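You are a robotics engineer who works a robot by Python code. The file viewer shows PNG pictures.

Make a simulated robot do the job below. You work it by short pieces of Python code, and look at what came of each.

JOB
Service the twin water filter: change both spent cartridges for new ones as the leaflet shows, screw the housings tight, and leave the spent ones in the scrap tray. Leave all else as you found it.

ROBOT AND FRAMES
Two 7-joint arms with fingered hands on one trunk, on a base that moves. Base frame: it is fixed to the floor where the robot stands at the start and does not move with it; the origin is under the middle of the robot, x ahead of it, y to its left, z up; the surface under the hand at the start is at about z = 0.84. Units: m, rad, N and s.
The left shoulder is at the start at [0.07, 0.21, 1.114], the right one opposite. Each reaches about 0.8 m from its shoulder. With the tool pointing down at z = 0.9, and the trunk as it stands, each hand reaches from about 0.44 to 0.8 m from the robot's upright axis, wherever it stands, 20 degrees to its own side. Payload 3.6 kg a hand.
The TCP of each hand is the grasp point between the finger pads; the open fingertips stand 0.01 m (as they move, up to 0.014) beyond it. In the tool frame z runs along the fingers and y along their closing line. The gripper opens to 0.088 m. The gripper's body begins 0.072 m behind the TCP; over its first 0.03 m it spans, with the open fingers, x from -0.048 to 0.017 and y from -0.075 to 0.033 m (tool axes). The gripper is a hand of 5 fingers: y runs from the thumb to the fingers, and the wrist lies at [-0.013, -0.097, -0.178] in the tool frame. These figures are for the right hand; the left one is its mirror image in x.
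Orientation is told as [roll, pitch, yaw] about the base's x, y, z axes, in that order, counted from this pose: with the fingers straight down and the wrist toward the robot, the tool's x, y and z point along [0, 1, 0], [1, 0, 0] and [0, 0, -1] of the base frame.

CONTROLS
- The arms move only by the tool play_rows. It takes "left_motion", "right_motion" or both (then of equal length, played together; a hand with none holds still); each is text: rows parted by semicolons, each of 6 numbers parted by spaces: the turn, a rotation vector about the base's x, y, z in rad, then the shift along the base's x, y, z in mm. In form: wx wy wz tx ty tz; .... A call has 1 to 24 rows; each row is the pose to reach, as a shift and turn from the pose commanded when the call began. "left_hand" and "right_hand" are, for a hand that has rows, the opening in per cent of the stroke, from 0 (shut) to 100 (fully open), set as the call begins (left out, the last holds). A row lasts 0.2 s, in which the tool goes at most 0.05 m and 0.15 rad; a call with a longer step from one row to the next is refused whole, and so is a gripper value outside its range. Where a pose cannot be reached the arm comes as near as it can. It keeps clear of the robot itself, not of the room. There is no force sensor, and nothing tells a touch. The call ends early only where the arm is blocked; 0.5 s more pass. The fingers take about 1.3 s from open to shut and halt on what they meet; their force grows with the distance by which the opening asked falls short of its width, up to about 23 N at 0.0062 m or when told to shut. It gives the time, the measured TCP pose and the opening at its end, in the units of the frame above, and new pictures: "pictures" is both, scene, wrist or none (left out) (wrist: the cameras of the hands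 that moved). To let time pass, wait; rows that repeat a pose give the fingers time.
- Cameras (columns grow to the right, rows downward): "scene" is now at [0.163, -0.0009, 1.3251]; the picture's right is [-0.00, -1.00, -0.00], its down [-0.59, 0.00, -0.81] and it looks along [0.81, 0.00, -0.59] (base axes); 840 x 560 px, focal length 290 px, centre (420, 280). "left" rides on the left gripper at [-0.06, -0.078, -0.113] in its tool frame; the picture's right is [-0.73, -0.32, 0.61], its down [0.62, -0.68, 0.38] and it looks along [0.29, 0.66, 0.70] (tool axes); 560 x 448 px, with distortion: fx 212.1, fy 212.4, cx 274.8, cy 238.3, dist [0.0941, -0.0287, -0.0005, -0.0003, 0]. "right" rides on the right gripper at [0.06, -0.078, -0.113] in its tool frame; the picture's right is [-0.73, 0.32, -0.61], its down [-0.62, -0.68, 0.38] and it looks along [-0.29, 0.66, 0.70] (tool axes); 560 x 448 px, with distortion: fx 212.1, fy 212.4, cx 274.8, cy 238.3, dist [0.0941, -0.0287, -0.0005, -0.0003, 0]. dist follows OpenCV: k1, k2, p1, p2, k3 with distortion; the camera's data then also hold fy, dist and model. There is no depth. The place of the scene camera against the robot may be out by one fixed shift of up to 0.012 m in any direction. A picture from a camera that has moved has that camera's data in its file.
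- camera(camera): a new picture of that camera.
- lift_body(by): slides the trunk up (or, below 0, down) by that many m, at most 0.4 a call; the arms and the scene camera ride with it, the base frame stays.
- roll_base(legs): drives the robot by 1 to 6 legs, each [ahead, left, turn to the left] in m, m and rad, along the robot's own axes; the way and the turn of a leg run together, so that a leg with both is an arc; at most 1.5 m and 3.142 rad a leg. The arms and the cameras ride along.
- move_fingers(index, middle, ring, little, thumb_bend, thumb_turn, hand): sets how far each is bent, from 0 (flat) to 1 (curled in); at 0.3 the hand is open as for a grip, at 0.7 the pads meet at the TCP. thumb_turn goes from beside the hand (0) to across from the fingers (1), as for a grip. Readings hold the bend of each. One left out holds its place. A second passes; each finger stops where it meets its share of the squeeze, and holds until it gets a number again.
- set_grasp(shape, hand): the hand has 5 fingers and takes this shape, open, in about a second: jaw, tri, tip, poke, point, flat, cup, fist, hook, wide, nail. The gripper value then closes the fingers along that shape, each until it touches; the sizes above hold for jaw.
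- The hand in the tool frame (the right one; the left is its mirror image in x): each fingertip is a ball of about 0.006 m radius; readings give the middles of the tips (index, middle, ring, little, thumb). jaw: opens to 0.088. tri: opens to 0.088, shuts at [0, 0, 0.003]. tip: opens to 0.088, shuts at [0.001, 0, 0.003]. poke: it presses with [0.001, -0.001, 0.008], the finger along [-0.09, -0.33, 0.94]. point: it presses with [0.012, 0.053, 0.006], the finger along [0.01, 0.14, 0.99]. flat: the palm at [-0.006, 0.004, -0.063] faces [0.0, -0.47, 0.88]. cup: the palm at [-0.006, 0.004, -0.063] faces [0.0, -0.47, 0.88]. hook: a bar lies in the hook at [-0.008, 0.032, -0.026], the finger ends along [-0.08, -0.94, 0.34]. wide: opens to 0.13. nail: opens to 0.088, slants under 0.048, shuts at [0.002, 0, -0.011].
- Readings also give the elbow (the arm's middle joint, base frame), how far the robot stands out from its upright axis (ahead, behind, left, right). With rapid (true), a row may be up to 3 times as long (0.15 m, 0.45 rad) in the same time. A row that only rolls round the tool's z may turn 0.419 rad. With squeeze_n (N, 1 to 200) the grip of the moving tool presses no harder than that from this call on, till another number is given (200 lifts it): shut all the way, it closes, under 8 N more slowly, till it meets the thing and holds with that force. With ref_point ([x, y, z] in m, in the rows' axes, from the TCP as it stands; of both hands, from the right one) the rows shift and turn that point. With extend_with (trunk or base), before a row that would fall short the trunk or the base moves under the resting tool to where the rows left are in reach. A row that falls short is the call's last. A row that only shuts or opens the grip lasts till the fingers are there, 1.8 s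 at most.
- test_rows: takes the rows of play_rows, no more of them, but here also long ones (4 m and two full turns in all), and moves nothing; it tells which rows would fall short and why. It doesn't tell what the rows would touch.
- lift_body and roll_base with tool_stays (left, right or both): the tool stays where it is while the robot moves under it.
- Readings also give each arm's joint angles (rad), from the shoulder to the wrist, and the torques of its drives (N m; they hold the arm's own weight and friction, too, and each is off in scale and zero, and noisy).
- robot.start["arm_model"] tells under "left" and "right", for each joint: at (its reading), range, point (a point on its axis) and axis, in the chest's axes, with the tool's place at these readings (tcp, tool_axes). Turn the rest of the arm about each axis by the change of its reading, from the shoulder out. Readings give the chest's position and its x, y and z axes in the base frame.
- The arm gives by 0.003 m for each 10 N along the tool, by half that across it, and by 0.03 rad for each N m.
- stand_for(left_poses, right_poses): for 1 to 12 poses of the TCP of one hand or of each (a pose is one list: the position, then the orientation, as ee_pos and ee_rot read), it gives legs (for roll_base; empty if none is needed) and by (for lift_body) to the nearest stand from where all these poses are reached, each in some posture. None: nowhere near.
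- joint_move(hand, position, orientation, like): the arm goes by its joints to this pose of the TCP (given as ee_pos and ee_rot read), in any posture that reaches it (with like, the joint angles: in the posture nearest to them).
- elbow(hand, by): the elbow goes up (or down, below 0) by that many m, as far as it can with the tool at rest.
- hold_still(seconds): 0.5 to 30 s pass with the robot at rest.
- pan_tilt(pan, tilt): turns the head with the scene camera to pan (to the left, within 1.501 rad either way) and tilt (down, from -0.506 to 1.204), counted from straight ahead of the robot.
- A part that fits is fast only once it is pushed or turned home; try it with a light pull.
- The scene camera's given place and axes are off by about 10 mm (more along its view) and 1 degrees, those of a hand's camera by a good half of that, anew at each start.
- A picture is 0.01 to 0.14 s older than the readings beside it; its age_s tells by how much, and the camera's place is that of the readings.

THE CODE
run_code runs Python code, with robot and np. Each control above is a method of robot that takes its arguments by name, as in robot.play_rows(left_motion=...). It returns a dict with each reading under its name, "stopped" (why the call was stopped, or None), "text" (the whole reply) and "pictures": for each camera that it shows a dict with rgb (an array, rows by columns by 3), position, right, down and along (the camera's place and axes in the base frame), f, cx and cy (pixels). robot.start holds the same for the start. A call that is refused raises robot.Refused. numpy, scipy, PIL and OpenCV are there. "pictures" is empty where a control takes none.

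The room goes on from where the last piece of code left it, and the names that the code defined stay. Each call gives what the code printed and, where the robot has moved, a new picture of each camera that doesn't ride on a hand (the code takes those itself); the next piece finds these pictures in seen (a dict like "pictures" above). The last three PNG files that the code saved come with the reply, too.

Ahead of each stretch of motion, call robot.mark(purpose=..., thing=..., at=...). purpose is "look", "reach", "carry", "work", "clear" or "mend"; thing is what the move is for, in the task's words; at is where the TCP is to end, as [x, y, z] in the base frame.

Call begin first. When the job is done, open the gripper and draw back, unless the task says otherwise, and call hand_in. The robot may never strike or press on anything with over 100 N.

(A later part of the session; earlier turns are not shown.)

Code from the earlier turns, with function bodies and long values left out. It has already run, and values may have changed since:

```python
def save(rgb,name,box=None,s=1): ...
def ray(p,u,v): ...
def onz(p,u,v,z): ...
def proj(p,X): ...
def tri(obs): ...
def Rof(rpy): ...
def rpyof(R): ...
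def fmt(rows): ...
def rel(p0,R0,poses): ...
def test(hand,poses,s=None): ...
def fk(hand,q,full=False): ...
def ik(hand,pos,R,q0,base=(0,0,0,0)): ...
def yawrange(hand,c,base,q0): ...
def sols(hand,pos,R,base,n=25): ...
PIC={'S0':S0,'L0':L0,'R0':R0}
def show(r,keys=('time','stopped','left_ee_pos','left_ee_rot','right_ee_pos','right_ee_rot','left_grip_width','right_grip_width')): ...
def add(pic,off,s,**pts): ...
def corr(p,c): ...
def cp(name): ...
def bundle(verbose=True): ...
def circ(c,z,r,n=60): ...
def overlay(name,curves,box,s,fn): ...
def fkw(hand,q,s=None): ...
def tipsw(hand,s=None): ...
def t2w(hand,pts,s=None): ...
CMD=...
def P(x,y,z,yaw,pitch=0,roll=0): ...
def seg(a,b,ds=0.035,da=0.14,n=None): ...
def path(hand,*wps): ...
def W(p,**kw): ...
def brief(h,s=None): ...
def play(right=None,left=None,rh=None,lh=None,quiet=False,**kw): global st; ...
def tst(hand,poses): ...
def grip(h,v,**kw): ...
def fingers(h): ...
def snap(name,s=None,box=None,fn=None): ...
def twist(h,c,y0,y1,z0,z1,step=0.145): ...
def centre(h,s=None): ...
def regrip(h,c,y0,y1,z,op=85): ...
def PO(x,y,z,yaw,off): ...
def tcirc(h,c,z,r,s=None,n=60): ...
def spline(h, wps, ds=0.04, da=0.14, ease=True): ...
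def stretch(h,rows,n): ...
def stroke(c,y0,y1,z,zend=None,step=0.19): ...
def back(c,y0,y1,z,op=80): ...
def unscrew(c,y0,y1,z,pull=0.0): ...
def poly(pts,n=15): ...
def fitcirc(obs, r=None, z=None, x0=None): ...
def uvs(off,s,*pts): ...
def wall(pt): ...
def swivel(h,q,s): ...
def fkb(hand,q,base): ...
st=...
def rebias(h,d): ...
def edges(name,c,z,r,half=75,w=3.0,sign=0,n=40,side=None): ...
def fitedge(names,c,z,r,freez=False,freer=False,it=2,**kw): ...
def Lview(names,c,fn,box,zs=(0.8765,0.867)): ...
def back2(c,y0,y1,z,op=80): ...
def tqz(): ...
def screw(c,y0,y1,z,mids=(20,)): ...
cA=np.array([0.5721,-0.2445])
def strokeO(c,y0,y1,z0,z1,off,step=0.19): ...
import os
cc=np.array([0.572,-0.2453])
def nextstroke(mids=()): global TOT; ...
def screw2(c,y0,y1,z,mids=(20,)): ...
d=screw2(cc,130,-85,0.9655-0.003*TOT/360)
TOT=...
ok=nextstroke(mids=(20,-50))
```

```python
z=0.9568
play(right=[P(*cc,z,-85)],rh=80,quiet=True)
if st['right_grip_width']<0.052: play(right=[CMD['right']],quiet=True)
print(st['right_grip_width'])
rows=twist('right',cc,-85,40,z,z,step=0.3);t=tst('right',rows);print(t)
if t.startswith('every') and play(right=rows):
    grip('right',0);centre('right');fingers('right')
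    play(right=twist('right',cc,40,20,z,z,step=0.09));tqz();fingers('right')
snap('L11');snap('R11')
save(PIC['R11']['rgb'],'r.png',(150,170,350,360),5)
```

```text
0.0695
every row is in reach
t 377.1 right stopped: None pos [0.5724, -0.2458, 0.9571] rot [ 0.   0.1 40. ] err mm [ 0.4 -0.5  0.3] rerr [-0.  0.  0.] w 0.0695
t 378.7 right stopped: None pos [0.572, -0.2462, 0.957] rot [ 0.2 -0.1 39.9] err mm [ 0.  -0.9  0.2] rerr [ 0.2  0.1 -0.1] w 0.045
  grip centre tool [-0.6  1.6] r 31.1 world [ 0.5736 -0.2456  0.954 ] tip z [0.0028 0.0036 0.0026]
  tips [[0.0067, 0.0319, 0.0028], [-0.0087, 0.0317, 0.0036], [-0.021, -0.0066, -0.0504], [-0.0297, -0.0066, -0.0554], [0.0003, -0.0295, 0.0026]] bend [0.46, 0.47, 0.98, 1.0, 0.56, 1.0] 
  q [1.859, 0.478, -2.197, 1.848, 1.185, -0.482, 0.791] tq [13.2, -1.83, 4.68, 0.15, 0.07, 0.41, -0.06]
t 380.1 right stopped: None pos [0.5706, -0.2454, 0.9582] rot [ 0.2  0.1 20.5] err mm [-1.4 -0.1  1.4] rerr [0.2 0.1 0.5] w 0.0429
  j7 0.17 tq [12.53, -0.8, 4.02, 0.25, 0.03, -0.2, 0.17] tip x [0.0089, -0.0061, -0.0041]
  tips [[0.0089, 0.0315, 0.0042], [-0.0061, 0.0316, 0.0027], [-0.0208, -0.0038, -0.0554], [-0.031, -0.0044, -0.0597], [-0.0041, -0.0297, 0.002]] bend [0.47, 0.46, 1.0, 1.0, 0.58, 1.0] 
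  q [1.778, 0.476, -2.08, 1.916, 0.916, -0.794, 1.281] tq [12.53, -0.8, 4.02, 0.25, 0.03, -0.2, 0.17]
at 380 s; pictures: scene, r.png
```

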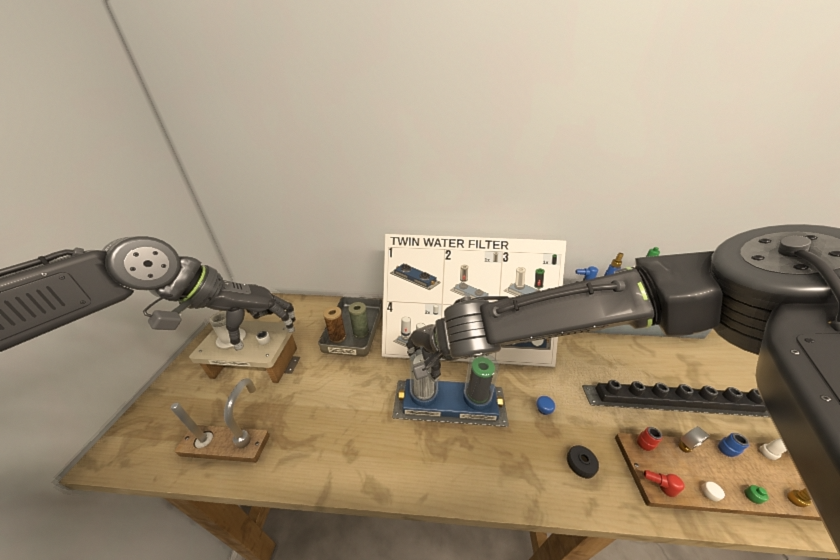

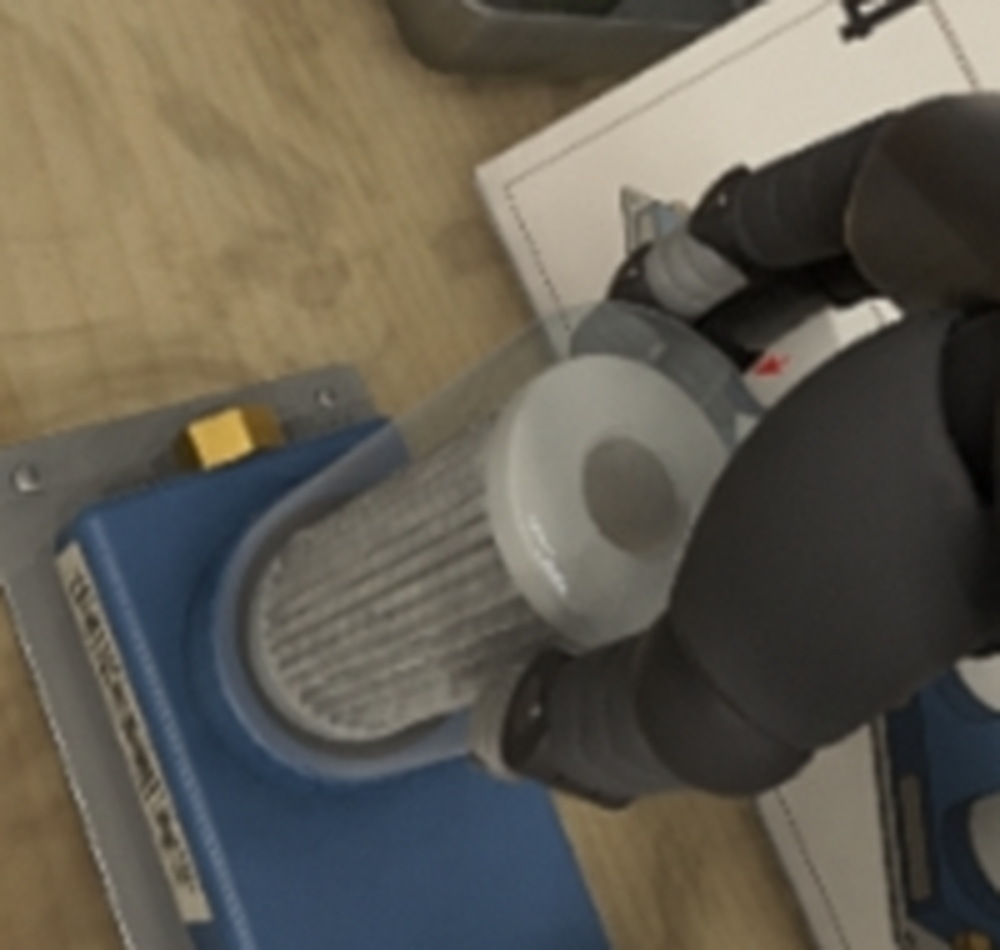

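```python
play(right=twist('right',cc,20,8,z,z,step=0.07));tqz();fingers('right')
snap('L12');snap('R12')
save(PIC['R12']['rgb'],'r.png',(150,170,350,360),5)
```

```text
t 381.5 right stopped: None pos [0.5716, -0.2449, 0.9558] rot [ 0.1 -0.2  9.6] err mm [-0.4  0.4 -1. ] rerr [ 0.1 -0.2  1.6] w 0.0417
  j7 0.63 tq [14.15, 1.2, 4.62, -1.49, -0.1, -0.92, 0.63] tip x [0.0092, -0.0061, -0.0065]
  tips [[0.0092, 0.0312, 0.0029], [-0.0061, 0.0316, 0.0027], [-0.0221, -0.0035, -0.0553], [-0.031, -0.0044, -0.0597], [-0.0065, -0.0291, 0.0019]] bend [0.47, 0.46, 1.0, 1.0, 0.59, 1.0] 
  q [1.765, 0.442, -2.056, 1.932, 0.869, -0.951, 1.494] tq [14.15, 1.2, 4.62, -1.49, -0.1, -0.92, 0.63]
at 381 s; pictures: scene, r.png
```

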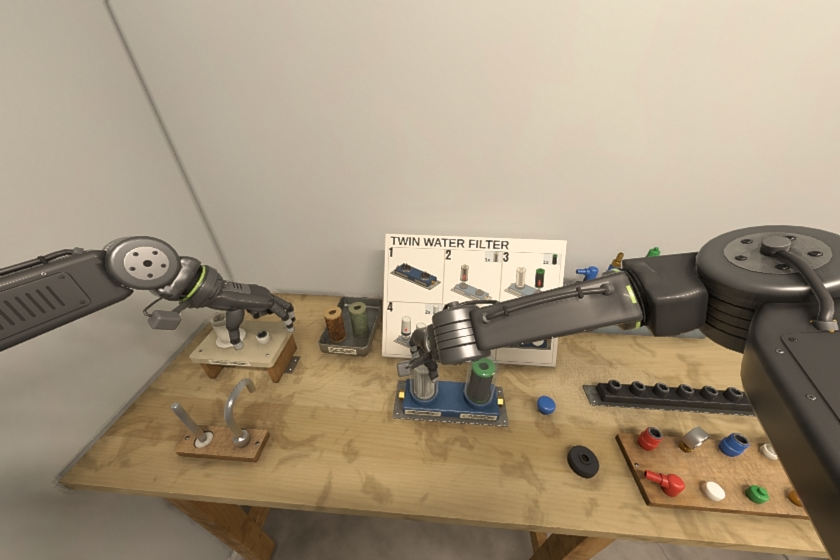

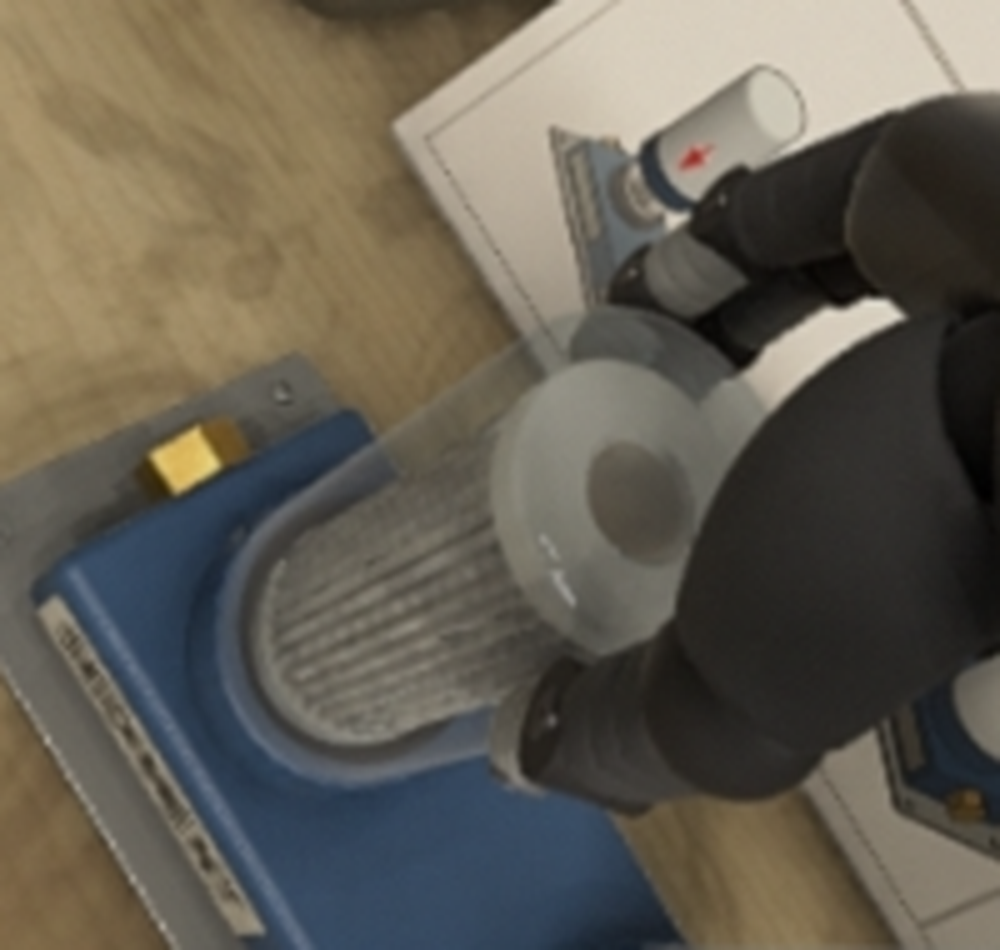

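```python
robot.mark(purpose='clear',thing='sediment housing',at=[0.48,-0.40,1.07])
play(right=[CMD['right']]*2,rh=88)
if st['right_grip_width']<0.06: play(right=[CMD['right']])
rows=spline('right',[(cc[0],cc[1],1.0,10),(0.555,-0.275,1.045,20),(0.48,-0.40,1.07,40)])
t=tst('right',rows);print(len(rows),t,st['right_grip_width'])
if t.startswith('every') and st['right_grip_width']>0.06: play(right=rows)
snap('S13',4,(300,220,590,490));snap('L13',2);snap('R13',2)
```

```text
t 383.1 right stopped: None pos [0.5706, -0.2448, 0.9567] rot [ 0.1 -0.2  8. ] err mm [-1.4  0.5 -0.1] rerr [ 0.1 -0.2 -0. ] w 0.0791
8 every row is in reach 0.0791
t 385.4 right stopped: None pos [0.4802, -0.3987, 1.0726] rot [ 0.2 -0.1 40. ] err mm [0.2 1.3 2.6] rerr [ 0.2  0.1 -0. ] w 0.0783
at 385 s; pictures: scene, s.png, l.png, r.png
```

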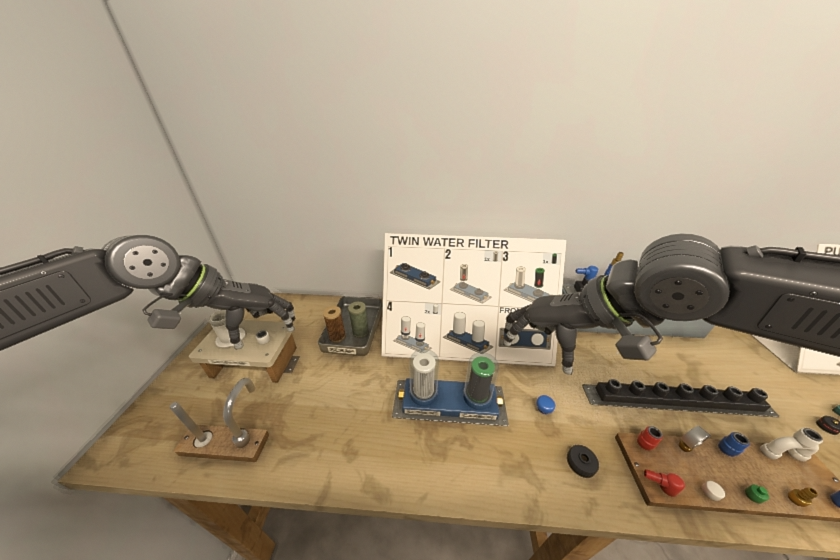

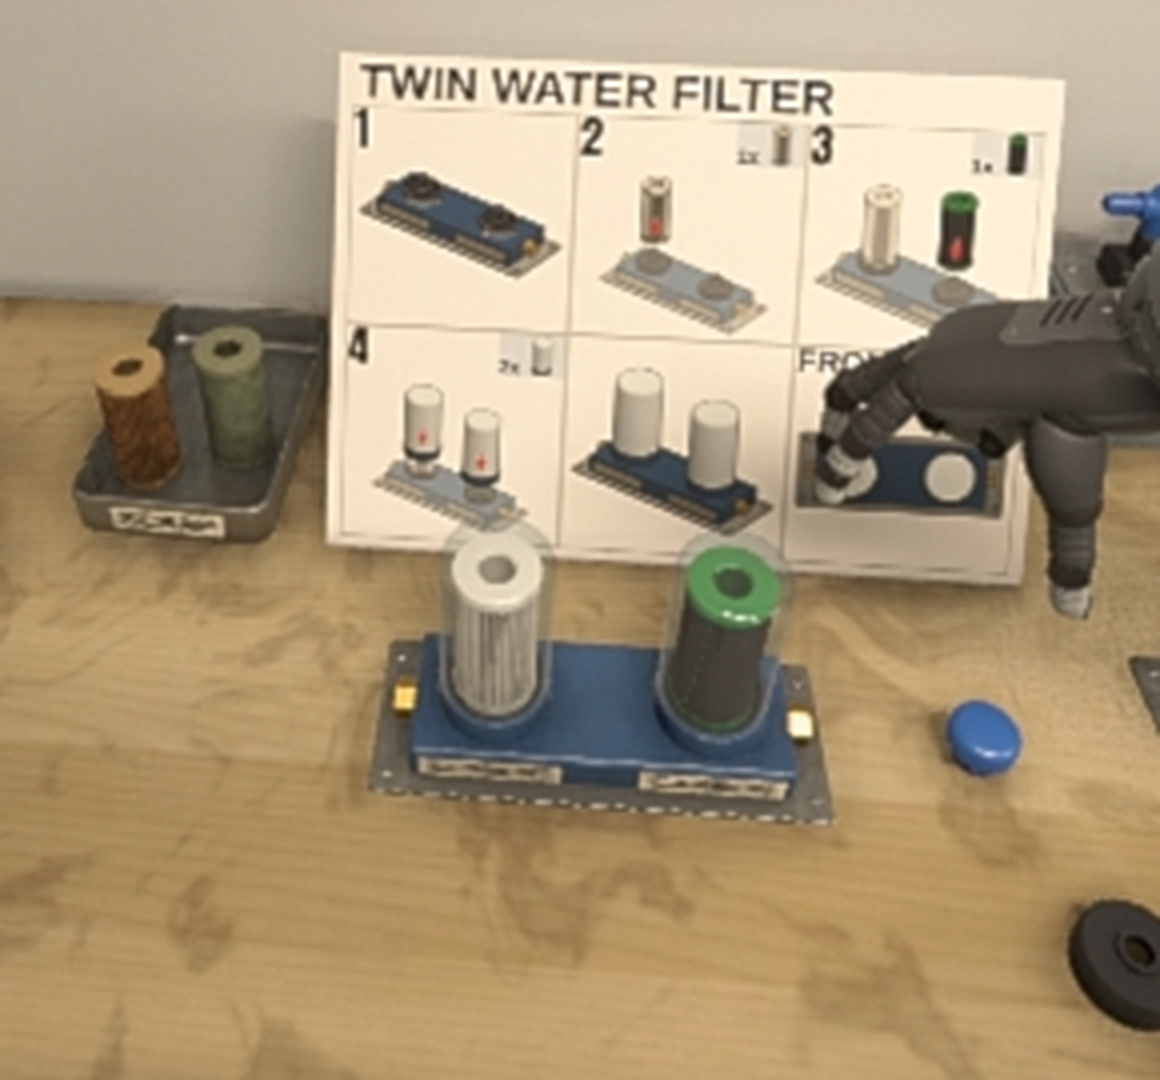

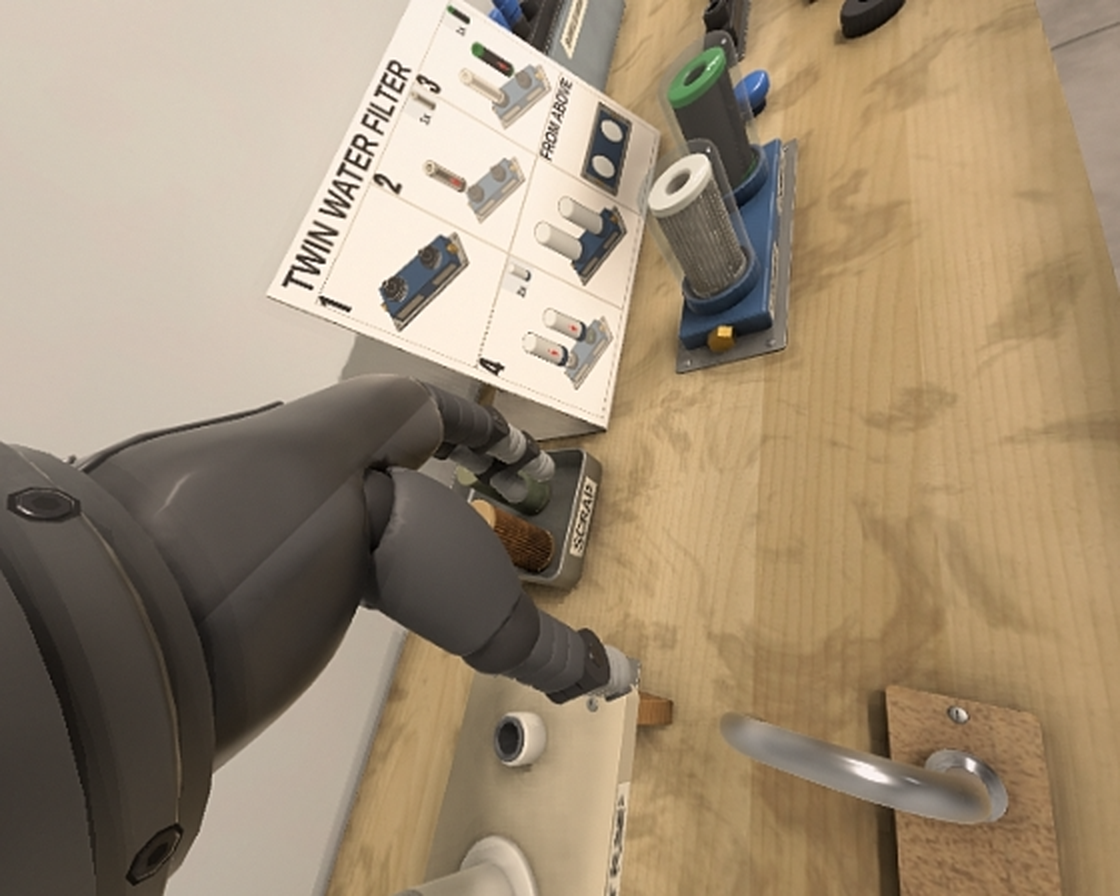

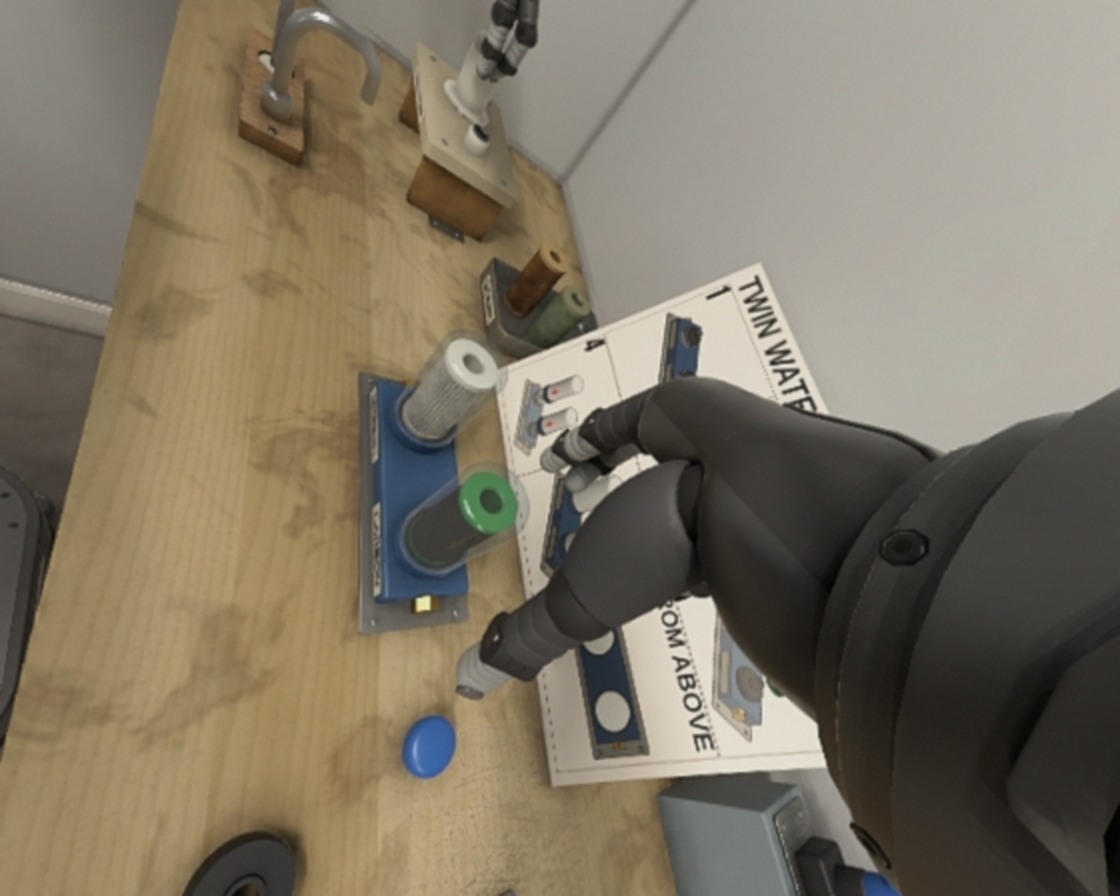

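```python
cur=[circ(np.array([0.5721,-0.2445]),0.867,0.0298),circ(np.array([0.5451,-0.354]),0.867,0.0298)]
overlay('L13',cur,(320,20,410,170),8,'l.png')
overlay('R13',cur,(175,155,275,300),8,'r.png')
save(np.vstack([robot.start['pictures']['scene']['rgb'][200:],PIC['S13']['rgb'][200:]]),'s.png',None,1.6)
print(st['left_ee_pos'],st['left_grip_width'],st['right_ee_pos'],st['right_grip_width'])
```

```text
[0.6216, 0.0307, 1.0383] 0.0712 [0.4802, -0.3987, 1.0726] 0.0783
at 385 s; pictures: l.png, r.png, s.png
```

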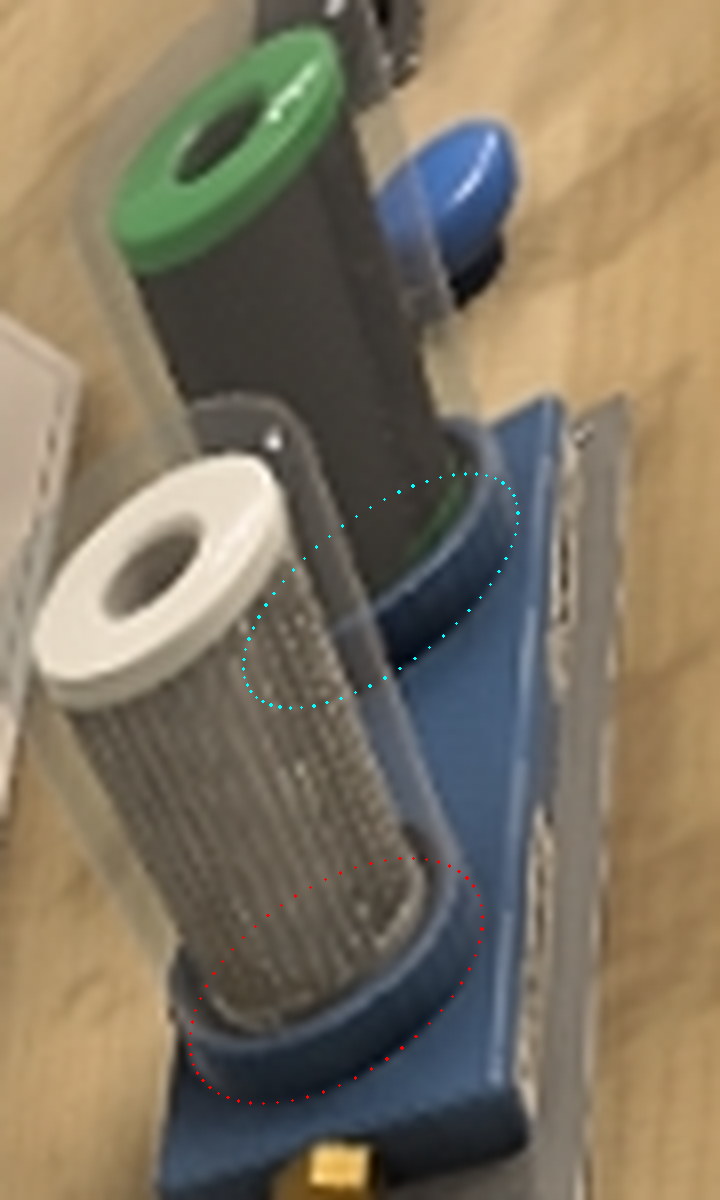

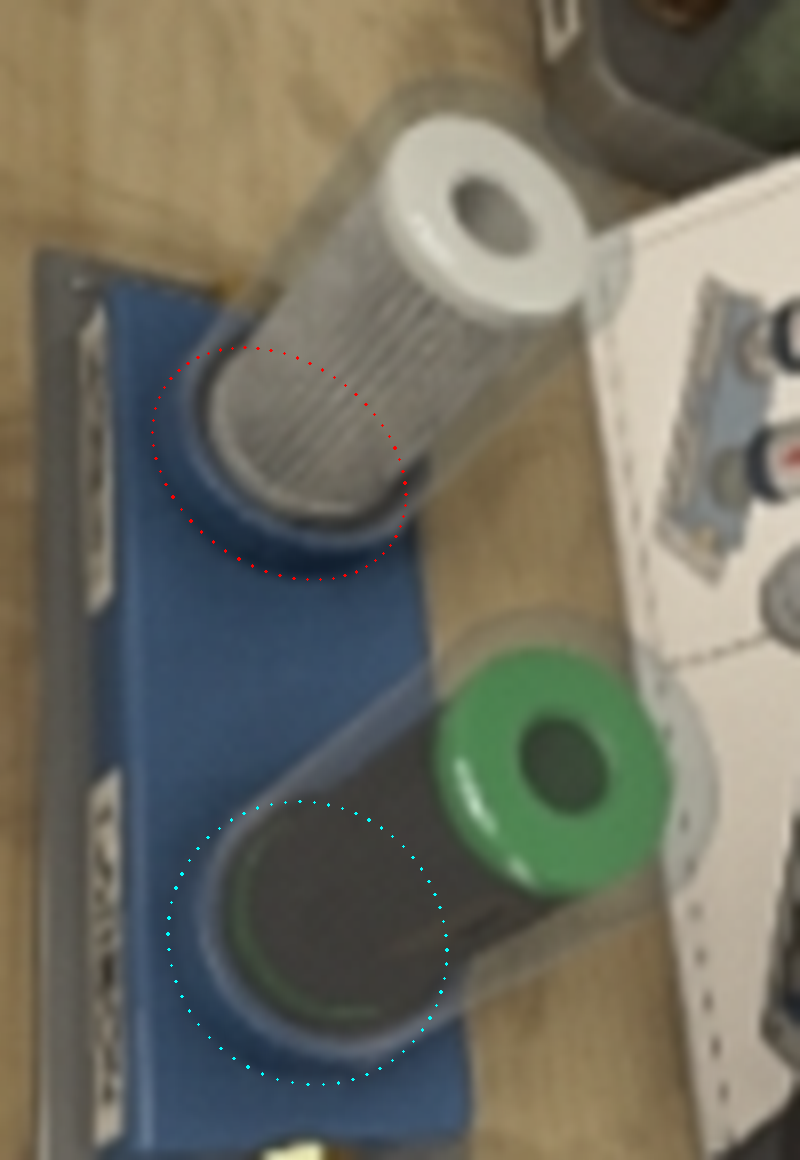

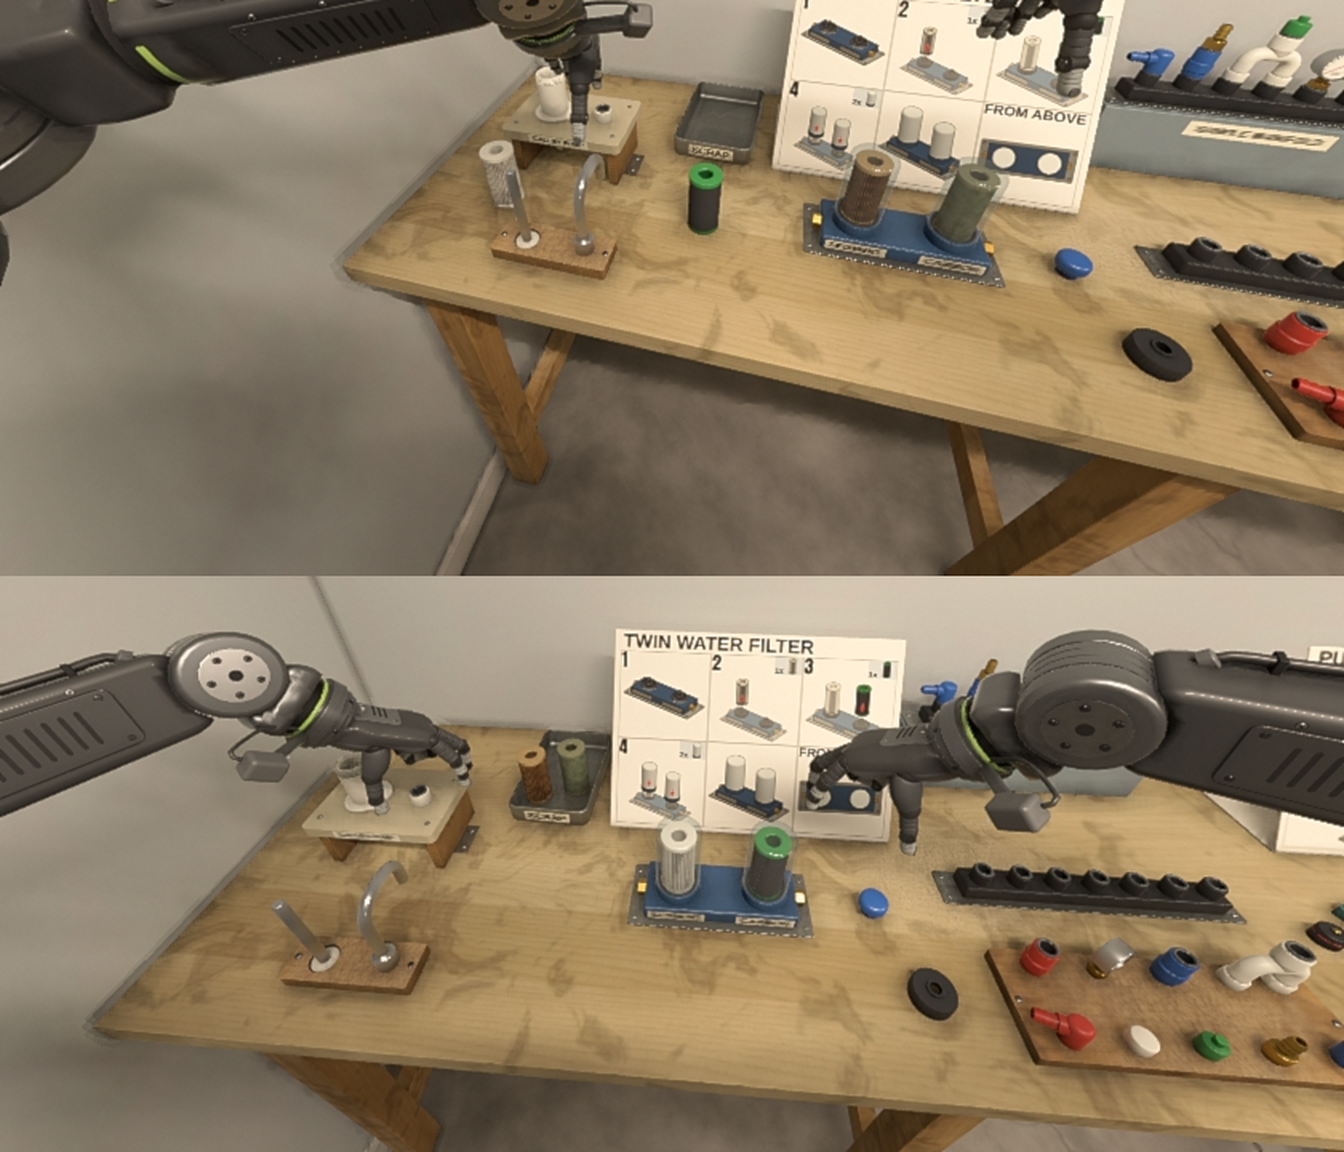

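Request:
hand_in()

```text
Handed in.
```

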